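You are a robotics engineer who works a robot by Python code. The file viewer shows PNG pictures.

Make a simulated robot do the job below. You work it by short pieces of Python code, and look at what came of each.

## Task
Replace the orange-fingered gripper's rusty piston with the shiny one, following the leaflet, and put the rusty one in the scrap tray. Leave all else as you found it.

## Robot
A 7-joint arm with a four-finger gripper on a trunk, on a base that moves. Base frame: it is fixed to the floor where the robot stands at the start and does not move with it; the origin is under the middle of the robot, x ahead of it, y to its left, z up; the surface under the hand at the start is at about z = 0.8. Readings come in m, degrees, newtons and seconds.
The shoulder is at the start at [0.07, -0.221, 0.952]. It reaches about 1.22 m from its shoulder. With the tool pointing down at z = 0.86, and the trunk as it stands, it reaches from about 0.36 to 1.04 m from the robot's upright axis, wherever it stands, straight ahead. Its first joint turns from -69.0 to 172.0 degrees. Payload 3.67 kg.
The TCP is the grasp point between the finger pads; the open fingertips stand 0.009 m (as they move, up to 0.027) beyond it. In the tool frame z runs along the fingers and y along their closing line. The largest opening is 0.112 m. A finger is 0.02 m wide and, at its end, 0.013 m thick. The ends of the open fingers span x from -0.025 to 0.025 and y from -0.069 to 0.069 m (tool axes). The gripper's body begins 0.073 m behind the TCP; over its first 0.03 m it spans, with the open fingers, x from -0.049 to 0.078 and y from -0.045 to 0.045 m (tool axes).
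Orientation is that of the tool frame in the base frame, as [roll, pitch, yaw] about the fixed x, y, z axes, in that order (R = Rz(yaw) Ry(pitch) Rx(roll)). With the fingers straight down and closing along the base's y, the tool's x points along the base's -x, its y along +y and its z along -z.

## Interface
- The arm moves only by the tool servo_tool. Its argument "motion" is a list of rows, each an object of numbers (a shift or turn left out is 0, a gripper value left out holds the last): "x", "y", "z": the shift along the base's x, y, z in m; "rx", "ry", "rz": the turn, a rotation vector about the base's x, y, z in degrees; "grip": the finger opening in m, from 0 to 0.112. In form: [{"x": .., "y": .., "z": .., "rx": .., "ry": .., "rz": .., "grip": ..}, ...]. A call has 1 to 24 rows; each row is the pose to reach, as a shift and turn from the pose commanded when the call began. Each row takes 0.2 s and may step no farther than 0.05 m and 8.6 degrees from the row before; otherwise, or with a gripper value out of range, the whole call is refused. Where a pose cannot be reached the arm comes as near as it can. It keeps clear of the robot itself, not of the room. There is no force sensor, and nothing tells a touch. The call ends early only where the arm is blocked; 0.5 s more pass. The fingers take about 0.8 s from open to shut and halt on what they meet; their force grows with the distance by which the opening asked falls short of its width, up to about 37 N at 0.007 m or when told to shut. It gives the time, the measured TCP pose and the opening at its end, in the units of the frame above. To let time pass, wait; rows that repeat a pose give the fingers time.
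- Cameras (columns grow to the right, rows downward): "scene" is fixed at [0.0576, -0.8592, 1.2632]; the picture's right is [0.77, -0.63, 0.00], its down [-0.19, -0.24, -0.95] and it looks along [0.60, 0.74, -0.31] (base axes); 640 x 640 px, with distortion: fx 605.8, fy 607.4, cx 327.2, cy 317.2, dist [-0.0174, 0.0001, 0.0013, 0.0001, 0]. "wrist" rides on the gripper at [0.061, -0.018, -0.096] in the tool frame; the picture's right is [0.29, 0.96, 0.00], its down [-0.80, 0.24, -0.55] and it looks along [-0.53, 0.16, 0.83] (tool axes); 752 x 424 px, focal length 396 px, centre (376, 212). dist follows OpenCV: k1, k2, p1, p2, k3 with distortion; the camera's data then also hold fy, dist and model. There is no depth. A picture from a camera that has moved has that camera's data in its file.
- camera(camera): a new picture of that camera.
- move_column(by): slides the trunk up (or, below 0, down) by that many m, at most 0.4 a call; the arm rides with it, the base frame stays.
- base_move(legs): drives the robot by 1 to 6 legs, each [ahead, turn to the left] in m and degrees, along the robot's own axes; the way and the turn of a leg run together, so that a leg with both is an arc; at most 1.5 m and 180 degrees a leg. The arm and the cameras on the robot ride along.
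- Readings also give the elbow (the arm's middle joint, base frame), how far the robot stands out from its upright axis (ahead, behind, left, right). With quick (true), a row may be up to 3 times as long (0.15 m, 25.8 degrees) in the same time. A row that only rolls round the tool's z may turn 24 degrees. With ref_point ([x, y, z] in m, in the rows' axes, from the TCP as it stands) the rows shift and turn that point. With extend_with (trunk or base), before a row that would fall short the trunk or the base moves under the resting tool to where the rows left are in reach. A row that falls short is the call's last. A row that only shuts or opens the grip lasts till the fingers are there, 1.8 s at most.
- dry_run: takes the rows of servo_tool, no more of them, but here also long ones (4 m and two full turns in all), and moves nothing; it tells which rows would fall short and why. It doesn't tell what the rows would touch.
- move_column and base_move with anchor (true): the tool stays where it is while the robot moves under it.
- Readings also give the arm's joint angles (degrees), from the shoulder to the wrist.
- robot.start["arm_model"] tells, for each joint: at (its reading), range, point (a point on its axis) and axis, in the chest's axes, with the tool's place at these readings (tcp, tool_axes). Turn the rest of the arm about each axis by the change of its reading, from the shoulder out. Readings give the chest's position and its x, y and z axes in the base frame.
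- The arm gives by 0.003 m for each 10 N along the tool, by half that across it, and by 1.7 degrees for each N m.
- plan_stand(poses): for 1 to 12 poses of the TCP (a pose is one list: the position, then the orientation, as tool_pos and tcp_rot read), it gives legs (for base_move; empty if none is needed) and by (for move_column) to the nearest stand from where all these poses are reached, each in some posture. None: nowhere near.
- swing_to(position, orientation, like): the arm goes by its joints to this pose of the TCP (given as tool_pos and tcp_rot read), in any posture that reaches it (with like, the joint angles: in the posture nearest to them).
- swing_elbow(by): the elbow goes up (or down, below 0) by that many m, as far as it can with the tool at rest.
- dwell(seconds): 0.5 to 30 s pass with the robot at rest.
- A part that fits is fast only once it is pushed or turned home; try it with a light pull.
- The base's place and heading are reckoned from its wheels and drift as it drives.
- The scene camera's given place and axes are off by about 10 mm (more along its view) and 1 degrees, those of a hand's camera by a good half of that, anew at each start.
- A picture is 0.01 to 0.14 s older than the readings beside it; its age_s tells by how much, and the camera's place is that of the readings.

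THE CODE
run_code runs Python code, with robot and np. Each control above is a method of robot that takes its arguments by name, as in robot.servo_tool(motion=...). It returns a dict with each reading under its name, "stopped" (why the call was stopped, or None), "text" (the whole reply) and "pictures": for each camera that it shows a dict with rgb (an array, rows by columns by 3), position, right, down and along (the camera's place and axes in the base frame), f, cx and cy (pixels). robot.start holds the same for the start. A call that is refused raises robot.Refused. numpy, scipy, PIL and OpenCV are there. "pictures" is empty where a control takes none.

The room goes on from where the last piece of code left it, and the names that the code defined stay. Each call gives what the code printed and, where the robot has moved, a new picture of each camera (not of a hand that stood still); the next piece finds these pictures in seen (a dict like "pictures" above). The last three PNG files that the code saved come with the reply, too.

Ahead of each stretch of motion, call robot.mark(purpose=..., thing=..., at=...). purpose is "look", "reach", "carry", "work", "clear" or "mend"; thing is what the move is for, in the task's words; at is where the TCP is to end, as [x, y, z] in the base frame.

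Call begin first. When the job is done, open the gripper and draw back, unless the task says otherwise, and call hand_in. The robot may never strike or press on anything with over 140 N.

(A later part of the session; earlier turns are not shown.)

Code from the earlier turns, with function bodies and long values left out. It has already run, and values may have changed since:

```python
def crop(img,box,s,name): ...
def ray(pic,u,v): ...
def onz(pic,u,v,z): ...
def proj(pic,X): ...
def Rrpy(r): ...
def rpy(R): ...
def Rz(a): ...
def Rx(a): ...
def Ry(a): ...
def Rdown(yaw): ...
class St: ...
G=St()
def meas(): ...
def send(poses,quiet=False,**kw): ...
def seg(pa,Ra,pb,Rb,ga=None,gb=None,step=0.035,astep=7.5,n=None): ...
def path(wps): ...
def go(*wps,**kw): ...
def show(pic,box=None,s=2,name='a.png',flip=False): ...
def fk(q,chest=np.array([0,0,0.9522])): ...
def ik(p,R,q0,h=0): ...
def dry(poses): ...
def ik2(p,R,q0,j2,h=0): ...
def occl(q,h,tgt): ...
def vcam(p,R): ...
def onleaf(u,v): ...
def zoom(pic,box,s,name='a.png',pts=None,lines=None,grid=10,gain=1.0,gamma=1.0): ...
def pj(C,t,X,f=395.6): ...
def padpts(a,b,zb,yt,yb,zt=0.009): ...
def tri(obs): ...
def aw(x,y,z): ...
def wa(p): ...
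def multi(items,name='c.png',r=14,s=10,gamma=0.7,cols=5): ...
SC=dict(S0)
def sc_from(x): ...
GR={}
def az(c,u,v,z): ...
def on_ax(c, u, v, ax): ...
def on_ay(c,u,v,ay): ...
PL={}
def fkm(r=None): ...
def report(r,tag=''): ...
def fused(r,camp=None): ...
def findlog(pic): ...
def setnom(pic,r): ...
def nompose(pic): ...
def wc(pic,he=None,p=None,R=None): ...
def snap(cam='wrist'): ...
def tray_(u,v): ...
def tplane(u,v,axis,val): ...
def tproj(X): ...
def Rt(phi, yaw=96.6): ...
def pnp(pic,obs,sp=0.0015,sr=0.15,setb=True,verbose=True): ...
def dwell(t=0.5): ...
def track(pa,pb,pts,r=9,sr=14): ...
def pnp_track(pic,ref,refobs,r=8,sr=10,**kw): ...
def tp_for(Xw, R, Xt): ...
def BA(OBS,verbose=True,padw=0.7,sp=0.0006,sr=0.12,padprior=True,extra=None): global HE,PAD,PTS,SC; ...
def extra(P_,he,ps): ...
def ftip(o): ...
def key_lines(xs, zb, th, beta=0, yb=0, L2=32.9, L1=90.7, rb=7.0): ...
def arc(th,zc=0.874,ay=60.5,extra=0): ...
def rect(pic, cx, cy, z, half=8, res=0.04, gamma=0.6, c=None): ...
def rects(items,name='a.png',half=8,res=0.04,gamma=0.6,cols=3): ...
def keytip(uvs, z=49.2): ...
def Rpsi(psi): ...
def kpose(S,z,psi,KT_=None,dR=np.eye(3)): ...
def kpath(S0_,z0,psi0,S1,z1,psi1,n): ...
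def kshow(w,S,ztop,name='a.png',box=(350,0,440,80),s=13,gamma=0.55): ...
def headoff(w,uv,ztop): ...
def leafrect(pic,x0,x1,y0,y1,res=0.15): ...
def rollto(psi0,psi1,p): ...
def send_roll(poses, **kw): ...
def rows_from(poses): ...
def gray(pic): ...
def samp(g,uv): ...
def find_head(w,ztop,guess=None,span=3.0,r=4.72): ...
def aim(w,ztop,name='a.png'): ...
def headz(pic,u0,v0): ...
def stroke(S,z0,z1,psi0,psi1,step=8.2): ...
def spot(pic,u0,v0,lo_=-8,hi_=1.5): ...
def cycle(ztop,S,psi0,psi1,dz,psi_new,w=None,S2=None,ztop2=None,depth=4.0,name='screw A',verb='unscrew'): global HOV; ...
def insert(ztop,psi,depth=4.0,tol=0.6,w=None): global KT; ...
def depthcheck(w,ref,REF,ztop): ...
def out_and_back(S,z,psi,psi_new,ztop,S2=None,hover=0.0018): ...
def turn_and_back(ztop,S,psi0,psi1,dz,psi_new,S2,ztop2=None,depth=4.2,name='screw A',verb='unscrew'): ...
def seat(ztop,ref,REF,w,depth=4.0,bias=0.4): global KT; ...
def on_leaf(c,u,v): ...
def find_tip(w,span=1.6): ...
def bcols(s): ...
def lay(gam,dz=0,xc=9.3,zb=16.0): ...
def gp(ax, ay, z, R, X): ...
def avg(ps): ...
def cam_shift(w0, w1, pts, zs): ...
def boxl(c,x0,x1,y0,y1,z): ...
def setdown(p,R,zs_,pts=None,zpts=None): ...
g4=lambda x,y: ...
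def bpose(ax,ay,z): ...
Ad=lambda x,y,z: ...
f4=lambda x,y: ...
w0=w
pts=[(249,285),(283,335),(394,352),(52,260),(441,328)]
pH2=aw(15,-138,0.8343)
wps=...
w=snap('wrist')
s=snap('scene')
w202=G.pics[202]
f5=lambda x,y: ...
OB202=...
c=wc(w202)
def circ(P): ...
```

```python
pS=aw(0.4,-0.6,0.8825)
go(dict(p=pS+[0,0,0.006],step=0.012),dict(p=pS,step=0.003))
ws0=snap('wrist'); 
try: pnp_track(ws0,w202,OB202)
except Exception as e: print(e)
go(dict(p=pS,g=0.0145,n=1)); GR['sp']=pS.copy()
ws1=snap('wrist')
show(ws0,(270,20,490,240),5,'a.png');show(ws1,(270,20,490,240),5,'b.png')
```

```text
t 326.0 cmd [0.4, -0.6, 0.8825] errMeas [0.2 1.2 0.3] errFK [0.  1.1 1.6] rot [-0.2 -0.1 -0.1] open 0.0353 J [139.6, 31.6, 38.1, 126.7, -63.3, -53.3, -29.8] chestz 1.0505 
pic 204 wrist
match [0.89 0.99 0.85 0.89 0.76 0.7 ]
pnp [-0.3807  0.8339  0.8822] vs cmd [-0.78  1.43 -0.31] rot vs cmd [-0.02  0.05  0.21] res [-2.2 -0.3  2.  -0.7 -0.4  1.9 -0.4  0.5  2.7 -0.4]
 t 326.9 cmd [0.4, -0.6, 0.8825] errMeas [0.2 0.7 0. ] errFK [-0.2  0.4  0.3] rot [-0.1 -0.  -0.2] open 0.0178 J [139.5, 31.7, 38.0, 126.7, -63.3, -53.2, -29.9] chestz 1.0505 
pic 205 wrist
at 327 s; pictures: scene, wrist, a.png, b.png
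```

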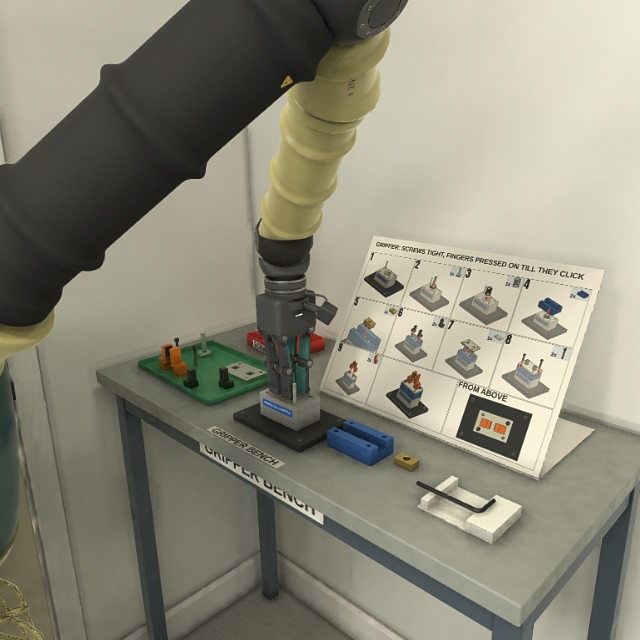

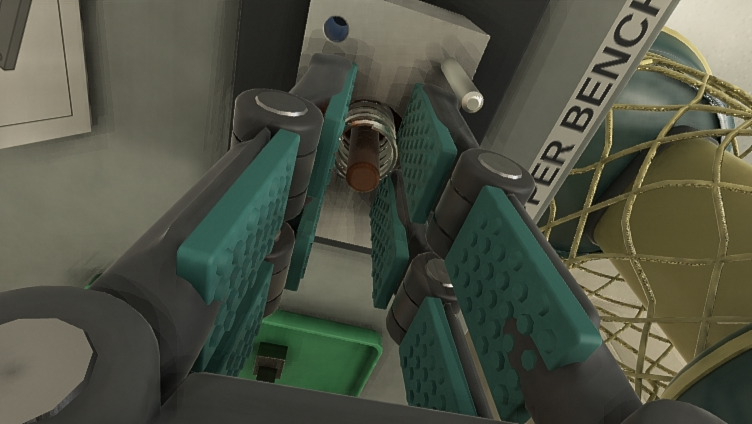

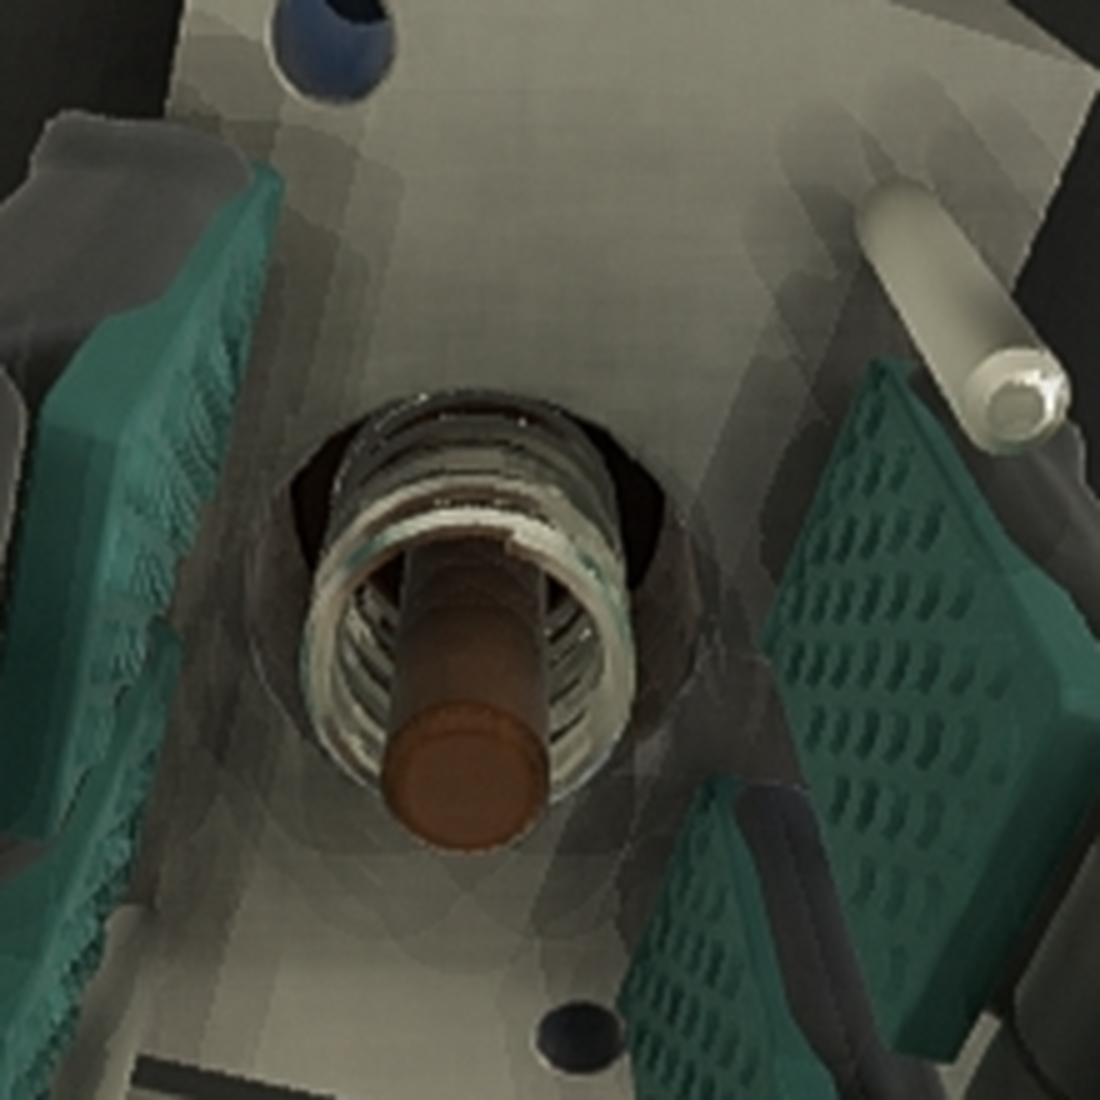

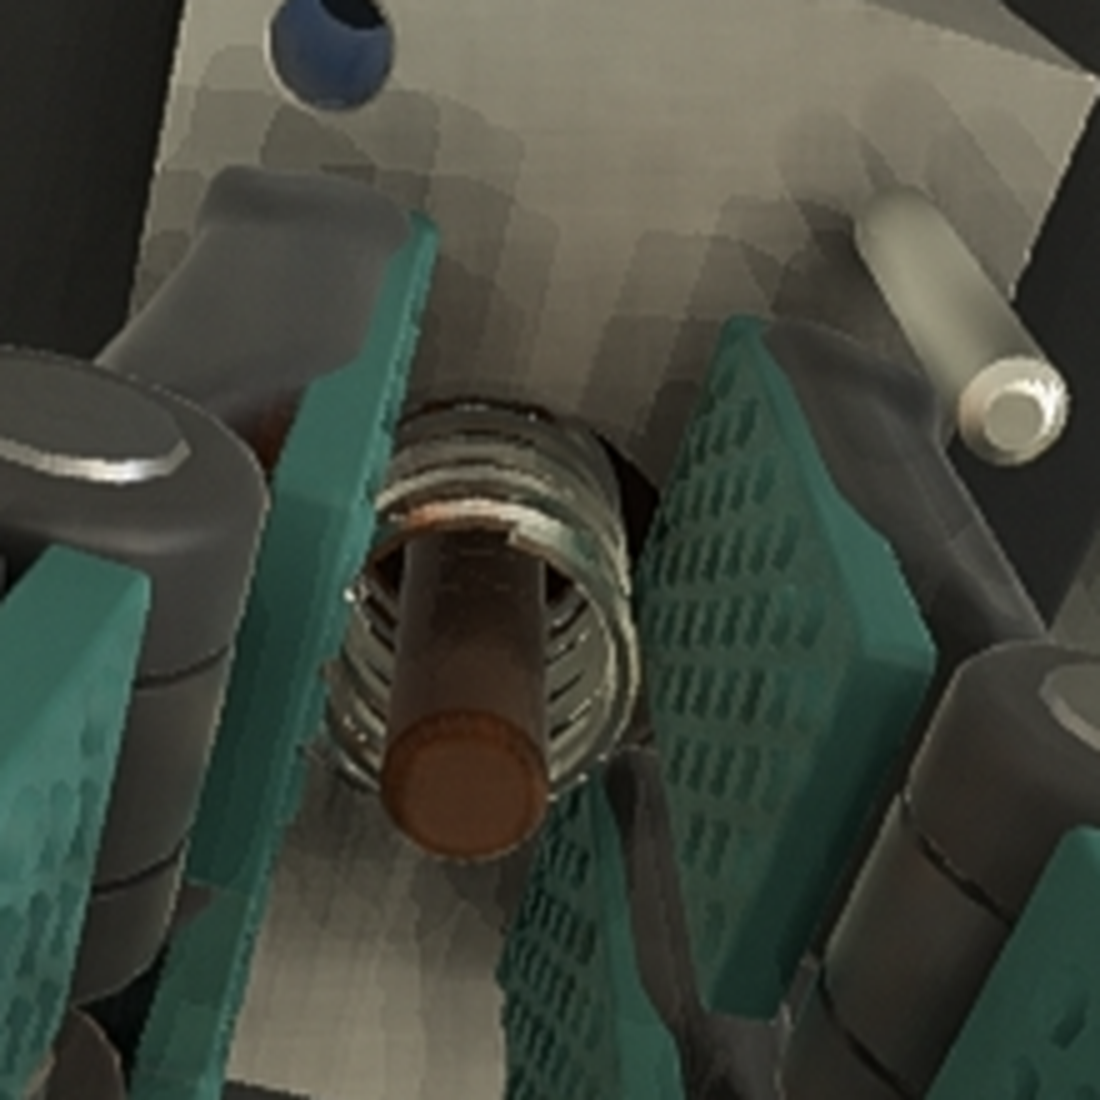

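```python
pS2=aw(15,115,0.8505)
robot.mark(purpose='carry',thing='spring',at=pS2.tolist())
go(dict(p=pS+[0,0,0.006],step=0.003),dict(p=pS+[0,0,0.058],step=0.009))
ws2=snap('wrist'); s=snap('scene')
show(ws2,(270,20,490,240),5,'a.png')
zoom(s,(250,330,330,420),12,'c.png',gamma=0.8,grid=5)
```

```text
t 329.0 cmd [0.4, -0.6, 0.9405] errMeas [-0.4  2.2 -1.5] errFK [-0.3  2.9 -0.6] rot [-0.1  0.  -0.1] open 0.0178 J [143.4, 33.3, 40.9, 125.5, -58.0, -58.6, -32.9] chestz 1.0508 
pic 206 wrist
pic 207 scene
at 329 s; pictures: scene, wrist, a.png, c.png
```

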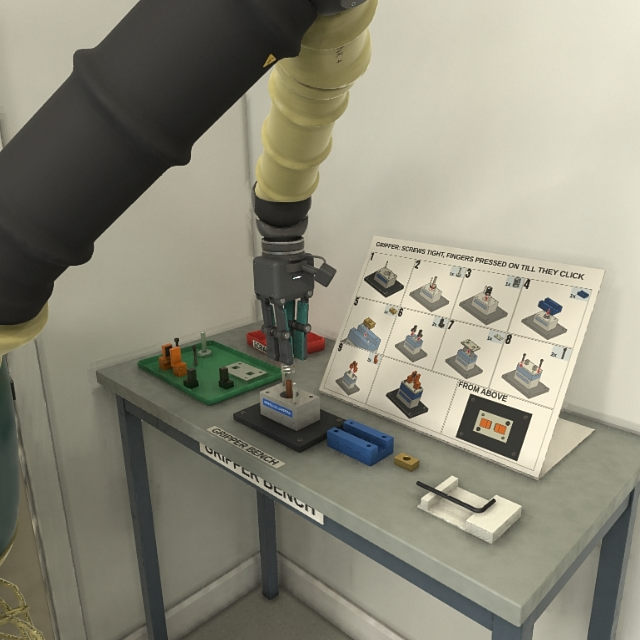

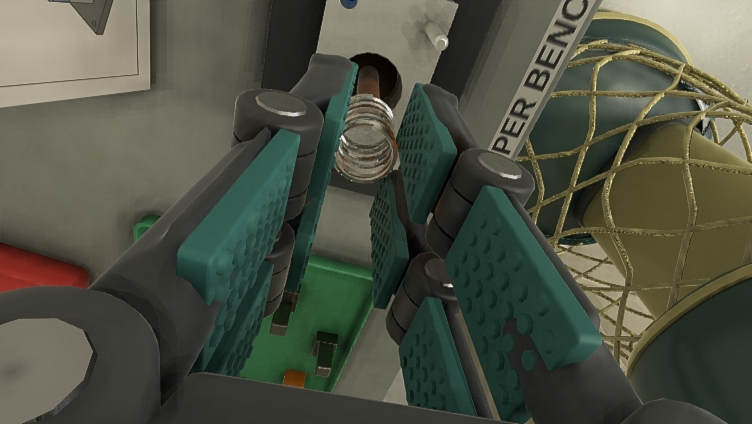

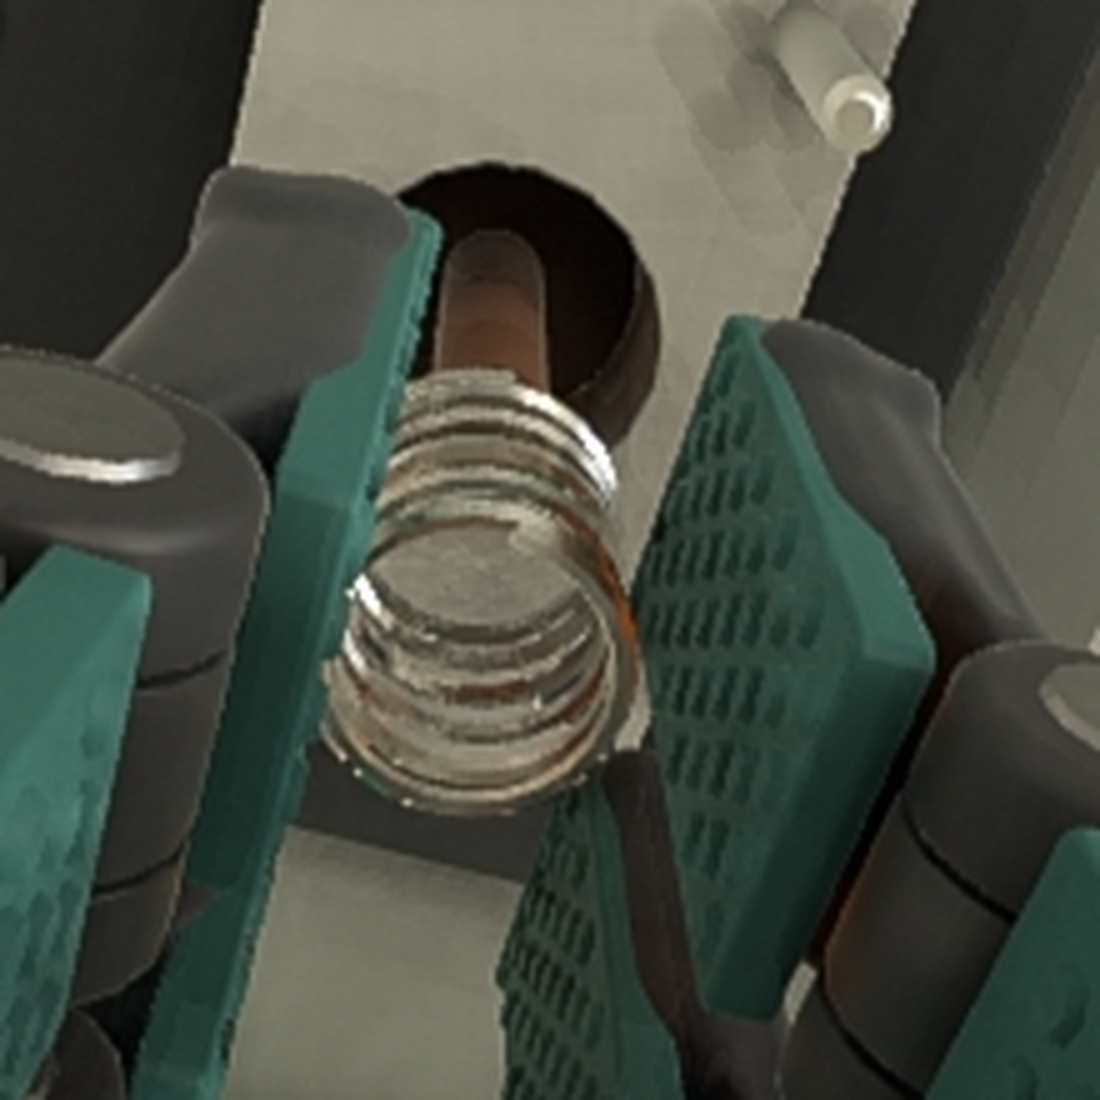

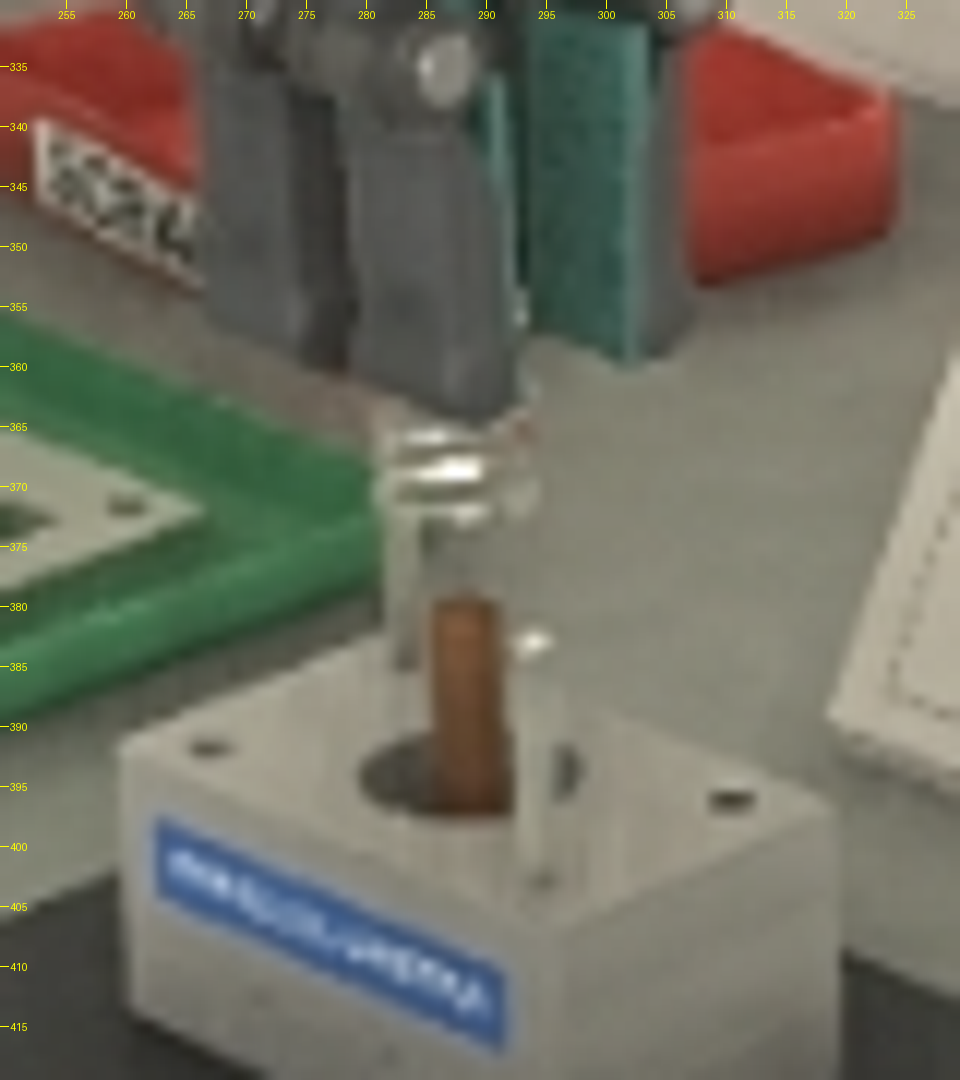

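```python
pS2=aw(10,115,0.8475)
wps=[dict(p=aw(0,22,0.946),n=1),dict(p=aw(3,70,0.94),step=0.03),dict(p=aw(9,108,0.90),step=0.03),dict(p=aw(10,115,0.868),step=0.018),dict(p=pS2+[0,0,0.009],n=1),dict(p=pS2+[0,0,0.004],n=1),dict(p=pS2+[0,0,0.002],n=1),dict(p=pS2,n=1)]
print(dry(path(wps))['text'][:0])
go(*wps)
w=snap('wrist'); s=snap('scene')
show(w,(270,20,490,240),5,'a.png')
zoom(s,(210,340,290,420),12,'c.png',gamma=0.8,grid=5,pts=proj(SC,[aw(10,115,0.8006)]))
```

```text
every row is in reach

 t 331.5 cmd [10.0, 115.0, 0.8475] errMeas [-0.2  1.7  3.3] errFK [-0.4  1.3  2. ] rot [-0.2 -0.1 -0.1] open 0.0178 J [134.2, 17.7, 43.2, 123.0, -61.6, -47.4, -20.5] chestz 1.0511 
pic 208 wrist
pic 209 scene
at 332 s; pictures: scene, wrist, a.png, c.png
```

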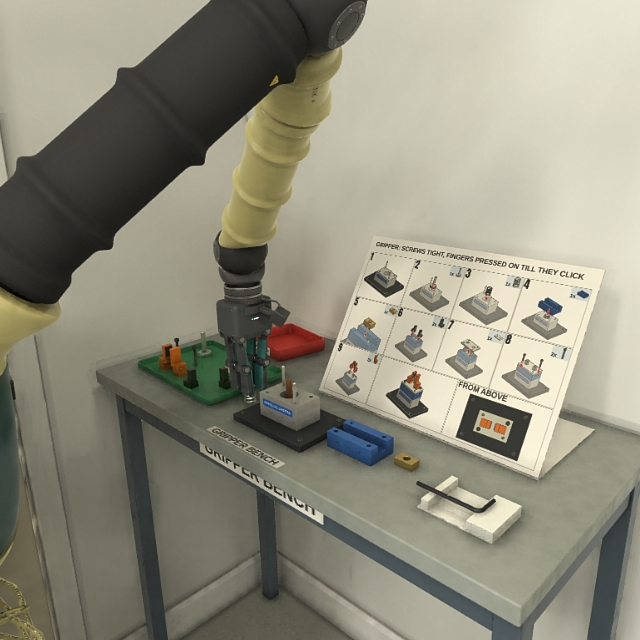

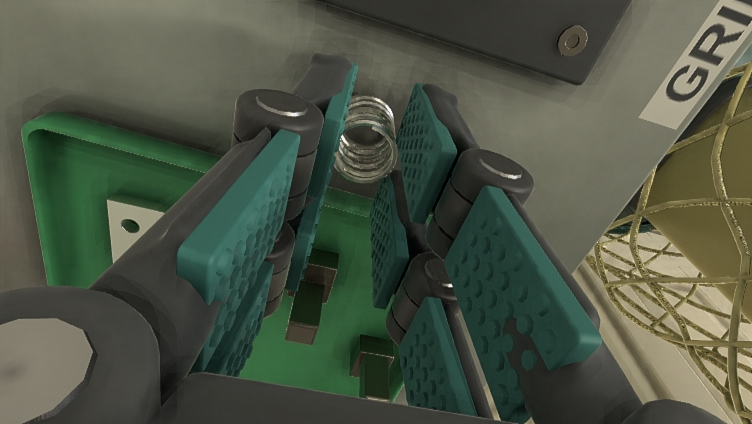

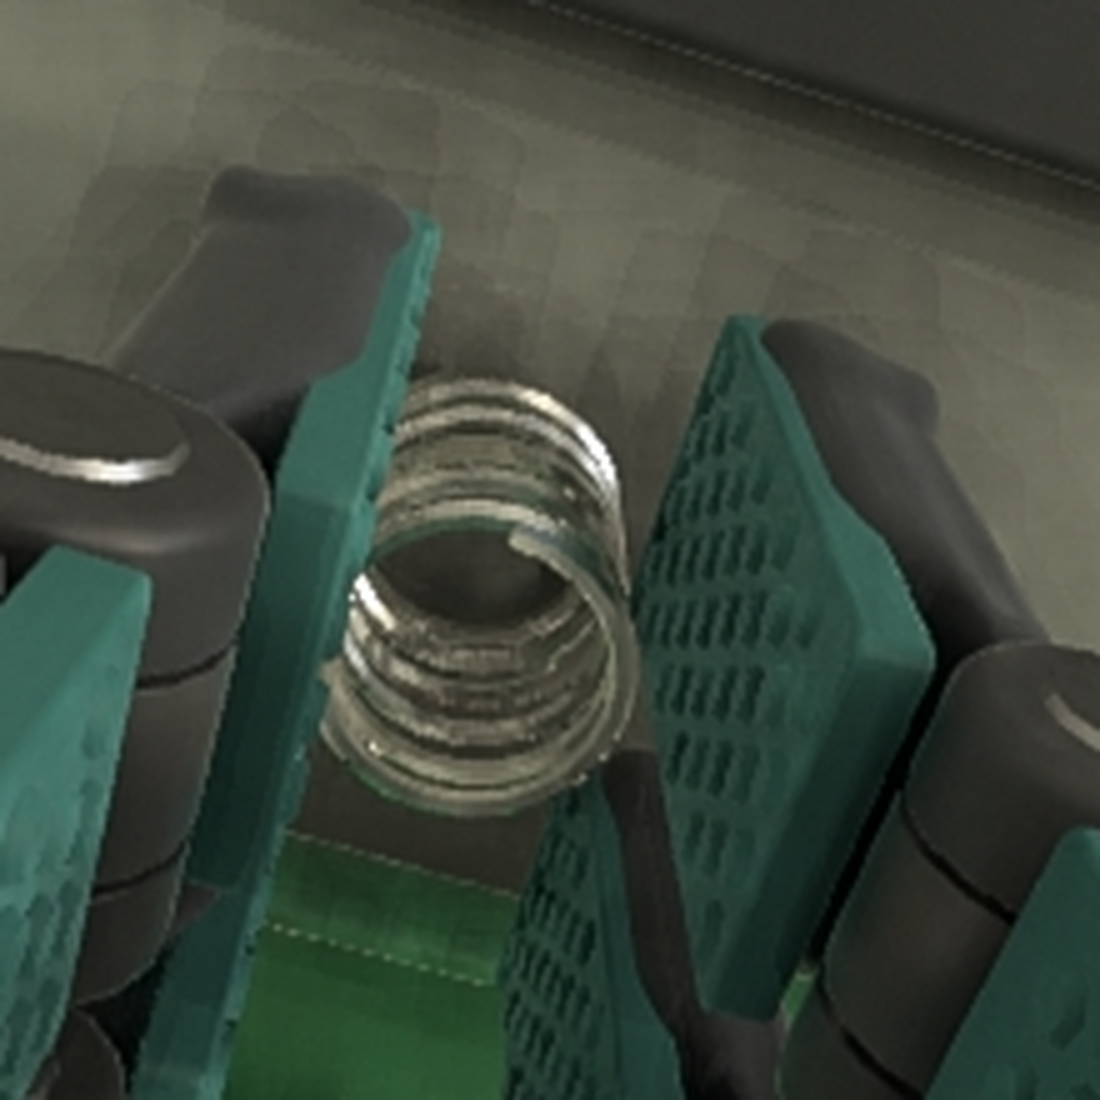

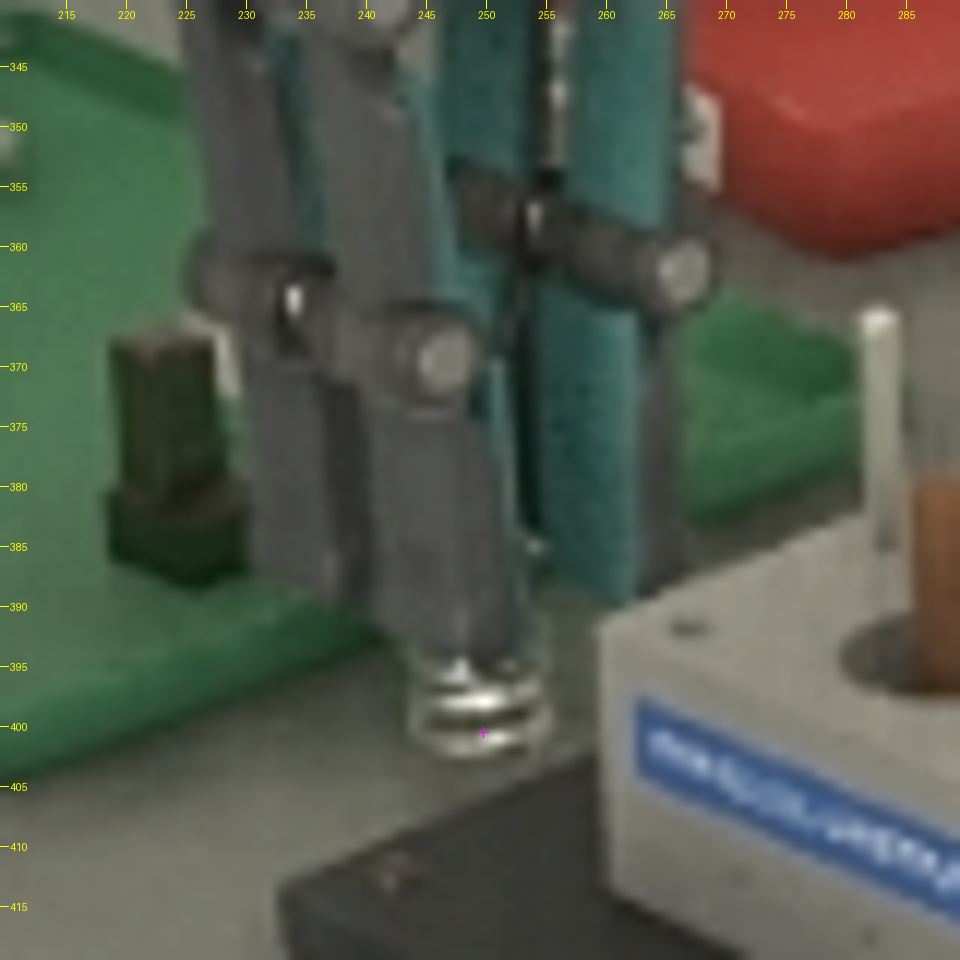

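```python
pS2[2]=0.8497; PL['sp']=pS2.copy()
robot.mark(purpose='clear',thing='spring',at=(pS2+[0,0,0.03]).tolist())
go(dict(p=pS2,n=1),dict(p=pS2,g=0.033,n=1))
ws3=snap('wrist')
go(dict(p=pS2+[0,0,0.018],step=0.009),quiet=True)
RP=Rpsi(135); HXP=(15,0)
pP=gp(0.2,-0.5,0.885,RP,HXP)
robot.mark(purpose='reach',thing='rusty piston',at=pP.tolist())
wps=[dict(p=aw(8,105,0.905),R=Rpsi(97),n=1),dict(p=aw(2,75,0.93),R=Rpsi(105),n=1,g=0.024),dict(p=pP+Ad(1,8,45),R=Rpsi(130),astep=8.4),dict(p=pP+Ad(0,0,35),R=RP,n=1),dict(p=pP+Ad(0,0,24),step=0.006)]
print(dry(path(wps))['text'][:0])
go(*wps)
w=snap('wrist'); s=snap('scene')
print(find_head(w,0.8757,guess=HXP,r=4.95))
show(w,(250,0,520,260),5,'a.png'); show(ws3,(270,20,490,240),4,'b.png')
```

```text
t 332.2 cmd [10.0, 115.0, 0.8497] errMeas [-0.   1.4  0.8] errFK [-0.4  1.   0.1] rot [-0.1 -0.  -0.2] open 0.0333 J [134.2, 17.8, 43.2, 123.0, -61.5, -47.4, -20.6] chestz 1.0509 
pic 210 wrist
every row is in reach

 t 335.1 cmd [-10.4066, 10.1066, 0.909] errMeas [ 0.7 -1.6  0.5] errFK [0.1 0.6 0.4] rot [-0.   0.2  0.1] open 0.0244 J [135.7, 37.0, 47.4, 127.4, -65.7, -62.0, -71.1] chestz 1.0514 
pic 211 wrist
pic 212 scene
(array([14.2   , -1.55  , 33.5321]), np.float64(0.14998401572386305))
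at 335 s; pictures: scene, wrist, a.png, b.png
```

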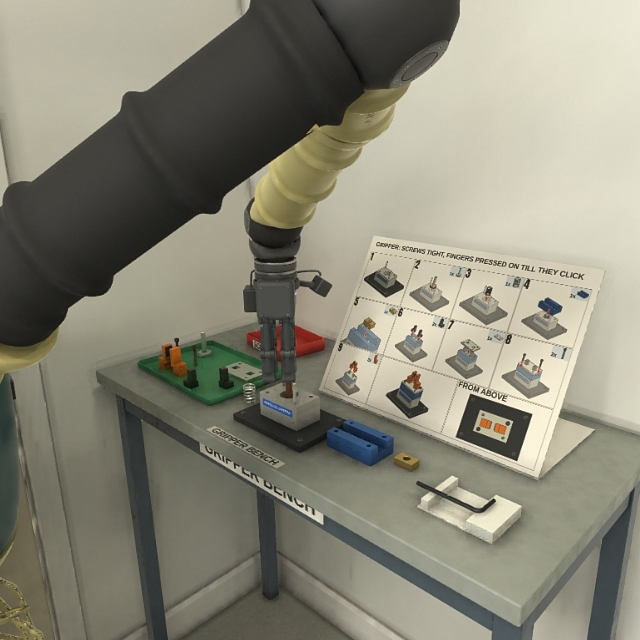

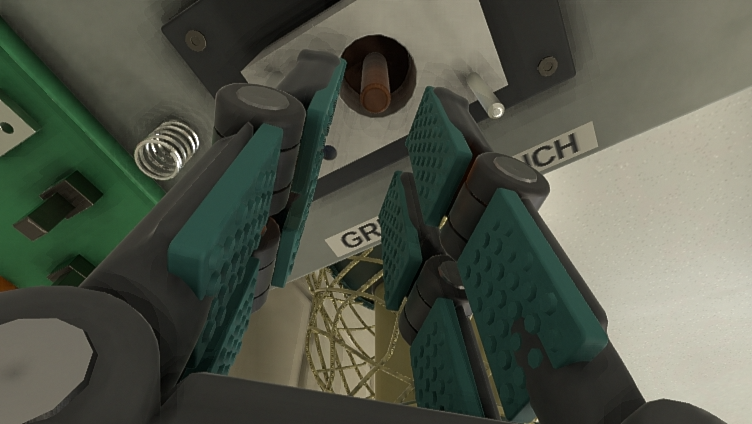

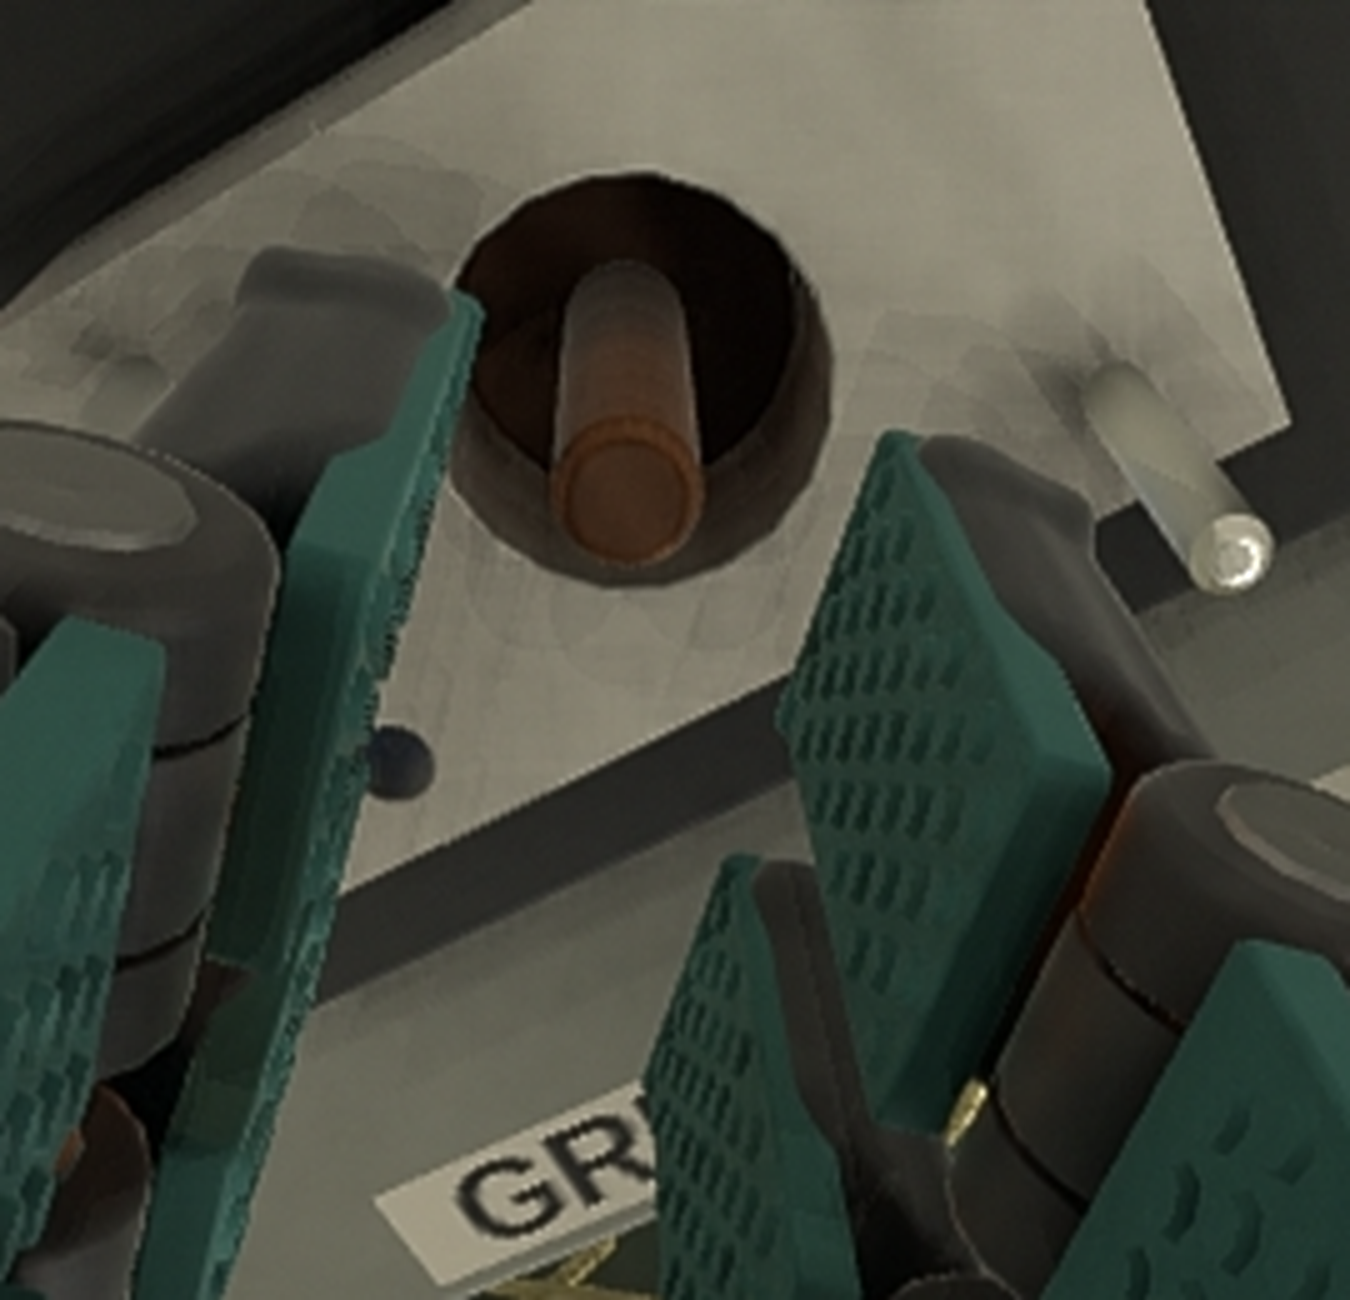

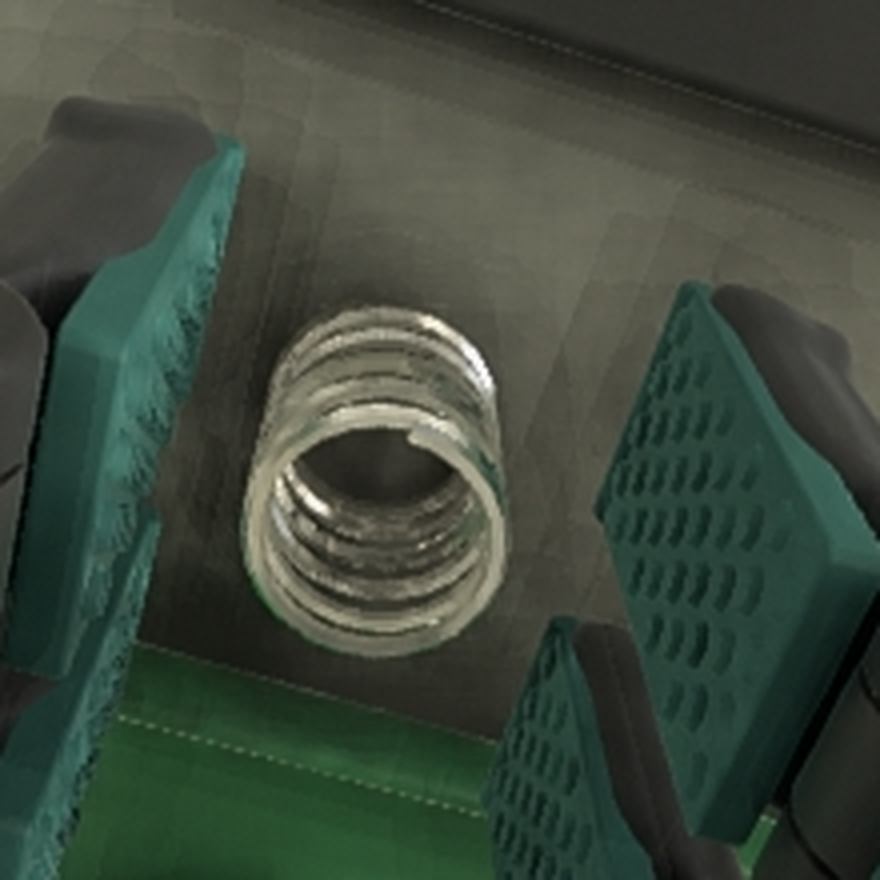

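```python
w211=G.pics[211]
r_=tplane(*f5(627,494),2,w211['np'][2]-0.8757); print(r_)
OB211=[('dowelR',f5(1236,555)),(aw(-26,-43,0.853),f5(1292,425)),(aw(0,0,0.8765),f5(626,502)),('boltBL',(195.5,41)),('boltFR',(547.5,66.5)),(aw(-17.6,32,0.853),f5(395,763))]
pnp(w211,OB211)
pP=pP+RP[:,1]*(r_[1]*0.7/1000)
go(dict(p=pP+[0,0,0.005],step=0.01),dict(p=pP,step=0.0025))
wp0=snap('wrist'); print(find_head(wp0,0.8757,guess=HXP,r=4.95))
go(dict(p=pP,g=0.0,n=1)); GR['pi']=pP.copy()
wp1=snap('wrist')
show(wp0,(290,10,470,190),5,'a.png');show(wp1,(290,10,470,190),5,'b.png')
```

```text
[14.7008 -0.6819 33.5321]
pnp [-10.2106  10.1795   0.9099] vs cmd [0.2  0.07 0.91] rot vs cmd [-0.06  0.23 -0.  ] res [-1.5 -0.2  0.1  0.9  1.6 -0.4 -0.1 -0.3  0.3 -0.6 -0.2  1. ]
 t 336.2 cmd [-10.0691, 10.4441, 0.885] errMeas [ 0.4 -1.1  0.1] errFK [0.1 0.7 1. ] rot [ 0.1  0.2 -0.1] open 0.0244 J [134.0, 36.4, 46.3, 127.8, -68.1, -60.0, -69.7] chestz 1.051 
pic 213 wrist
(array([15.    , -0.45  ,  9.5695]), np.float64(0.18165592680918535))
 t 337.0 cmd [-10.0691, 10.4441, 0.885] errMeas [ 0.1 -1.2 -0.3] errFK [-0.1  0.   0.4] rot [ 0.   0.2 -0.1] open 0.0097 J [134.0, 36.4, 46.2, 127.8, -68.1, -60.0, -69.7] chestz 1.051 
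pic 214 wrist
at 337 s; pictures: scene, wrist, a.png, b.png
```

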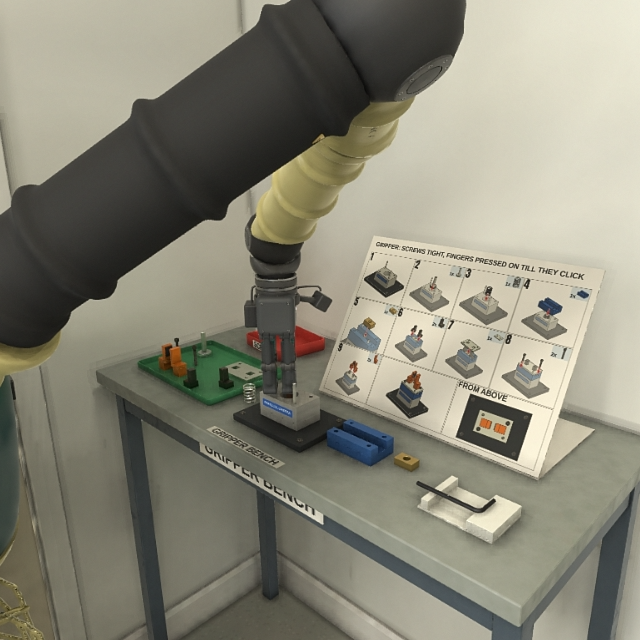

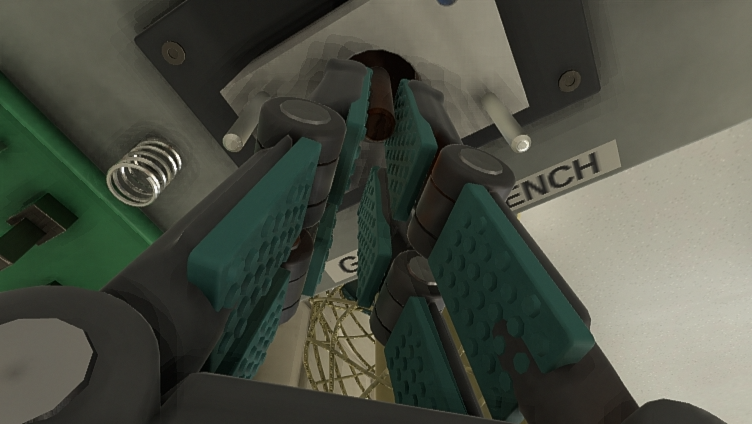

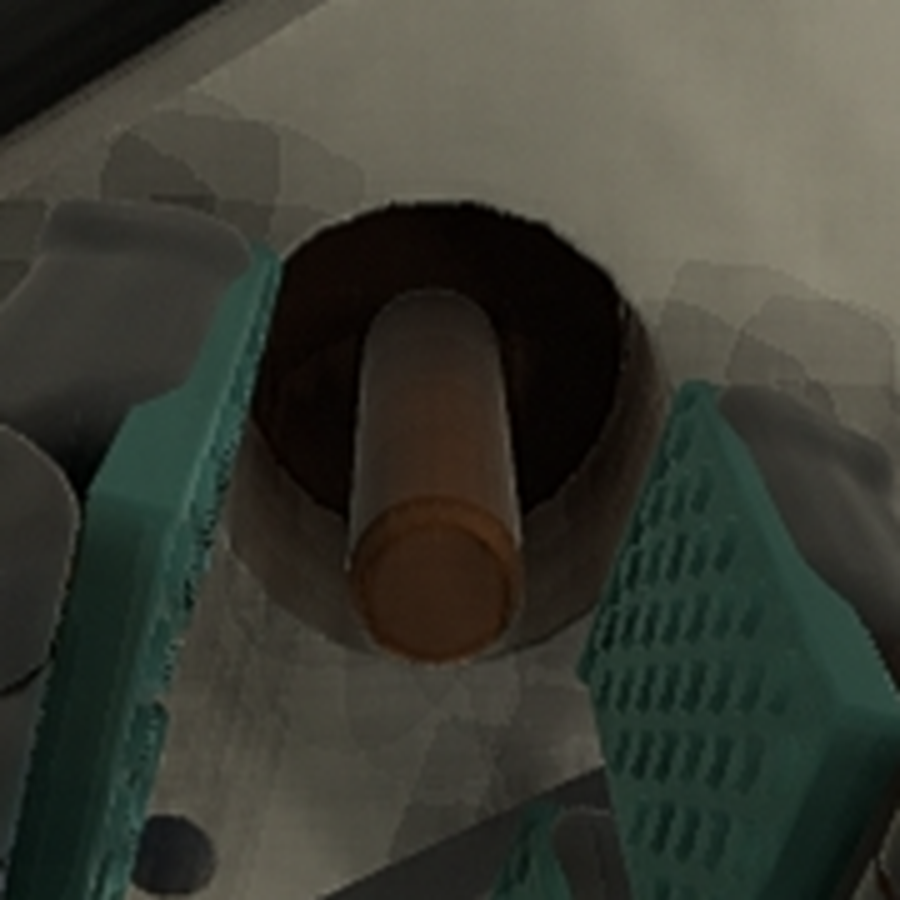

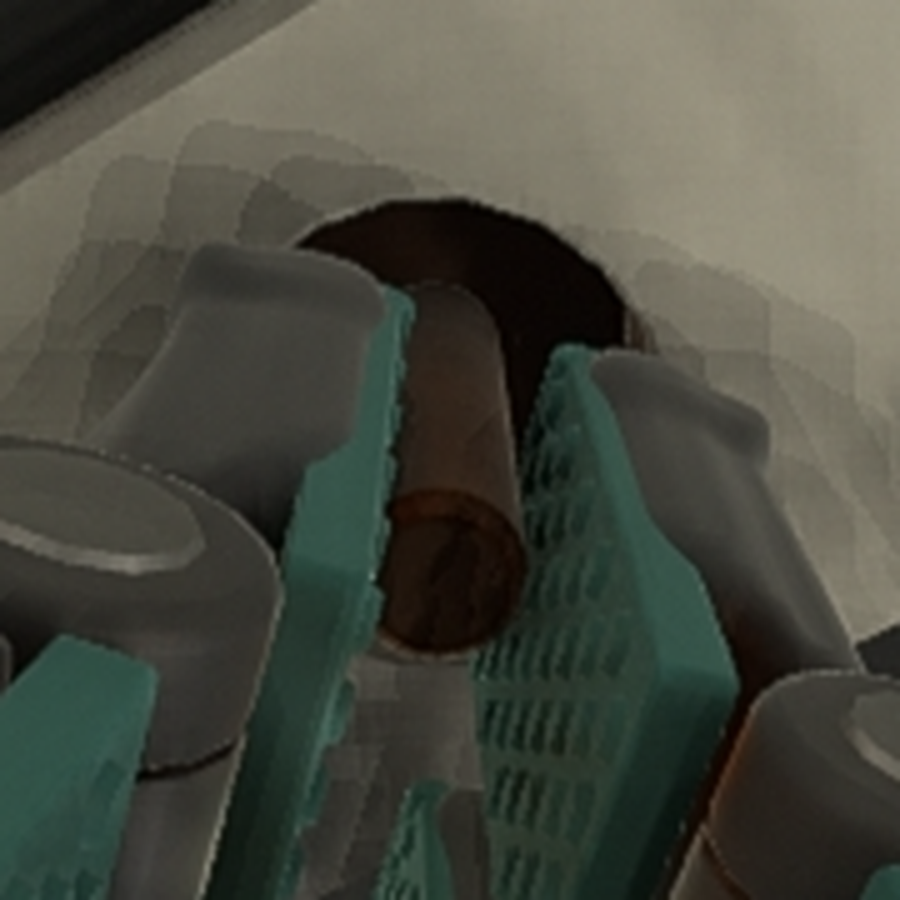

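```python
robot.mark(purpose='carry',thing='rusty piston',at=aw(210,285,0.864).tolist())
go(dict(p=pP+[0,0,0.006],step=0.003),dict(p=pP+[0,0,0.023],step=0.0045))
wp2=snap('wrist')
go(dict(p=pP+[0,0,0.036],step=0.0065))
wp3=snap('wrist'); s=snap('scene')
show(wp2,(290,0,470,180),5,'a.png');show(wp3,(290,0,470,180),5,'b.png')
zoom(s,(200,300,360,420),7,'c.png',gamma=0.8,grid=10)
for uv in [(253,318),(330,343),(640,432)]: print(az(SC,*uv,0.8006))
for uv,z in [((246.5,334),0.825),((289,323),0.825),((324,338),0.825),((279,350),0.825)]: print(az(SC,*uv,z))
print(wa(PTS['scrapFF']),wa(PTS['scrapNB']))
```

```text
t 338.5 cmd [-10.0691, 10.4441, 0.908] errMeas [ 1.   1.1 -0.7] errFK [-0.2  1.6 -0.2] rot [-0.3  0.2 -0.1] open 0.0097 J [135.8, 36.5, 47.1, 127.4, -65.7, -61.7, -70.8] chestz 1.051 
pic 215 wrist
 t 339.3 cmd [-10.0691, 10.4441, 0.921] errMeas [1.  1.  0.1] errFK [-0.   1.7  0.1] rot [ 0.1  0.2 -0.1] open 0.0097 J [136.4, 37.2, 48.1, 127.1, -64.5, -62.9, -71.5] chestz 1.0506 
pic 216 wrist
pic 217 scene
[320.8451 486.7457   0.8006]
[318.2989 214.8786   0.8006]
[ 350.6018 -424.9807    0.8006]
[188.4331 345.2356   0.825 ]
[303.9908 332.7734   0.825 ]
[284.0657 199.5227   0.825 ]
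[170.1425 216.7496   0.825 ]
[193.3362 350.0228   0.8233] [279.5996 194.5516   0.8264]
at 339 s; pictures: scene, wrist, a.png, b.png, c.png
```

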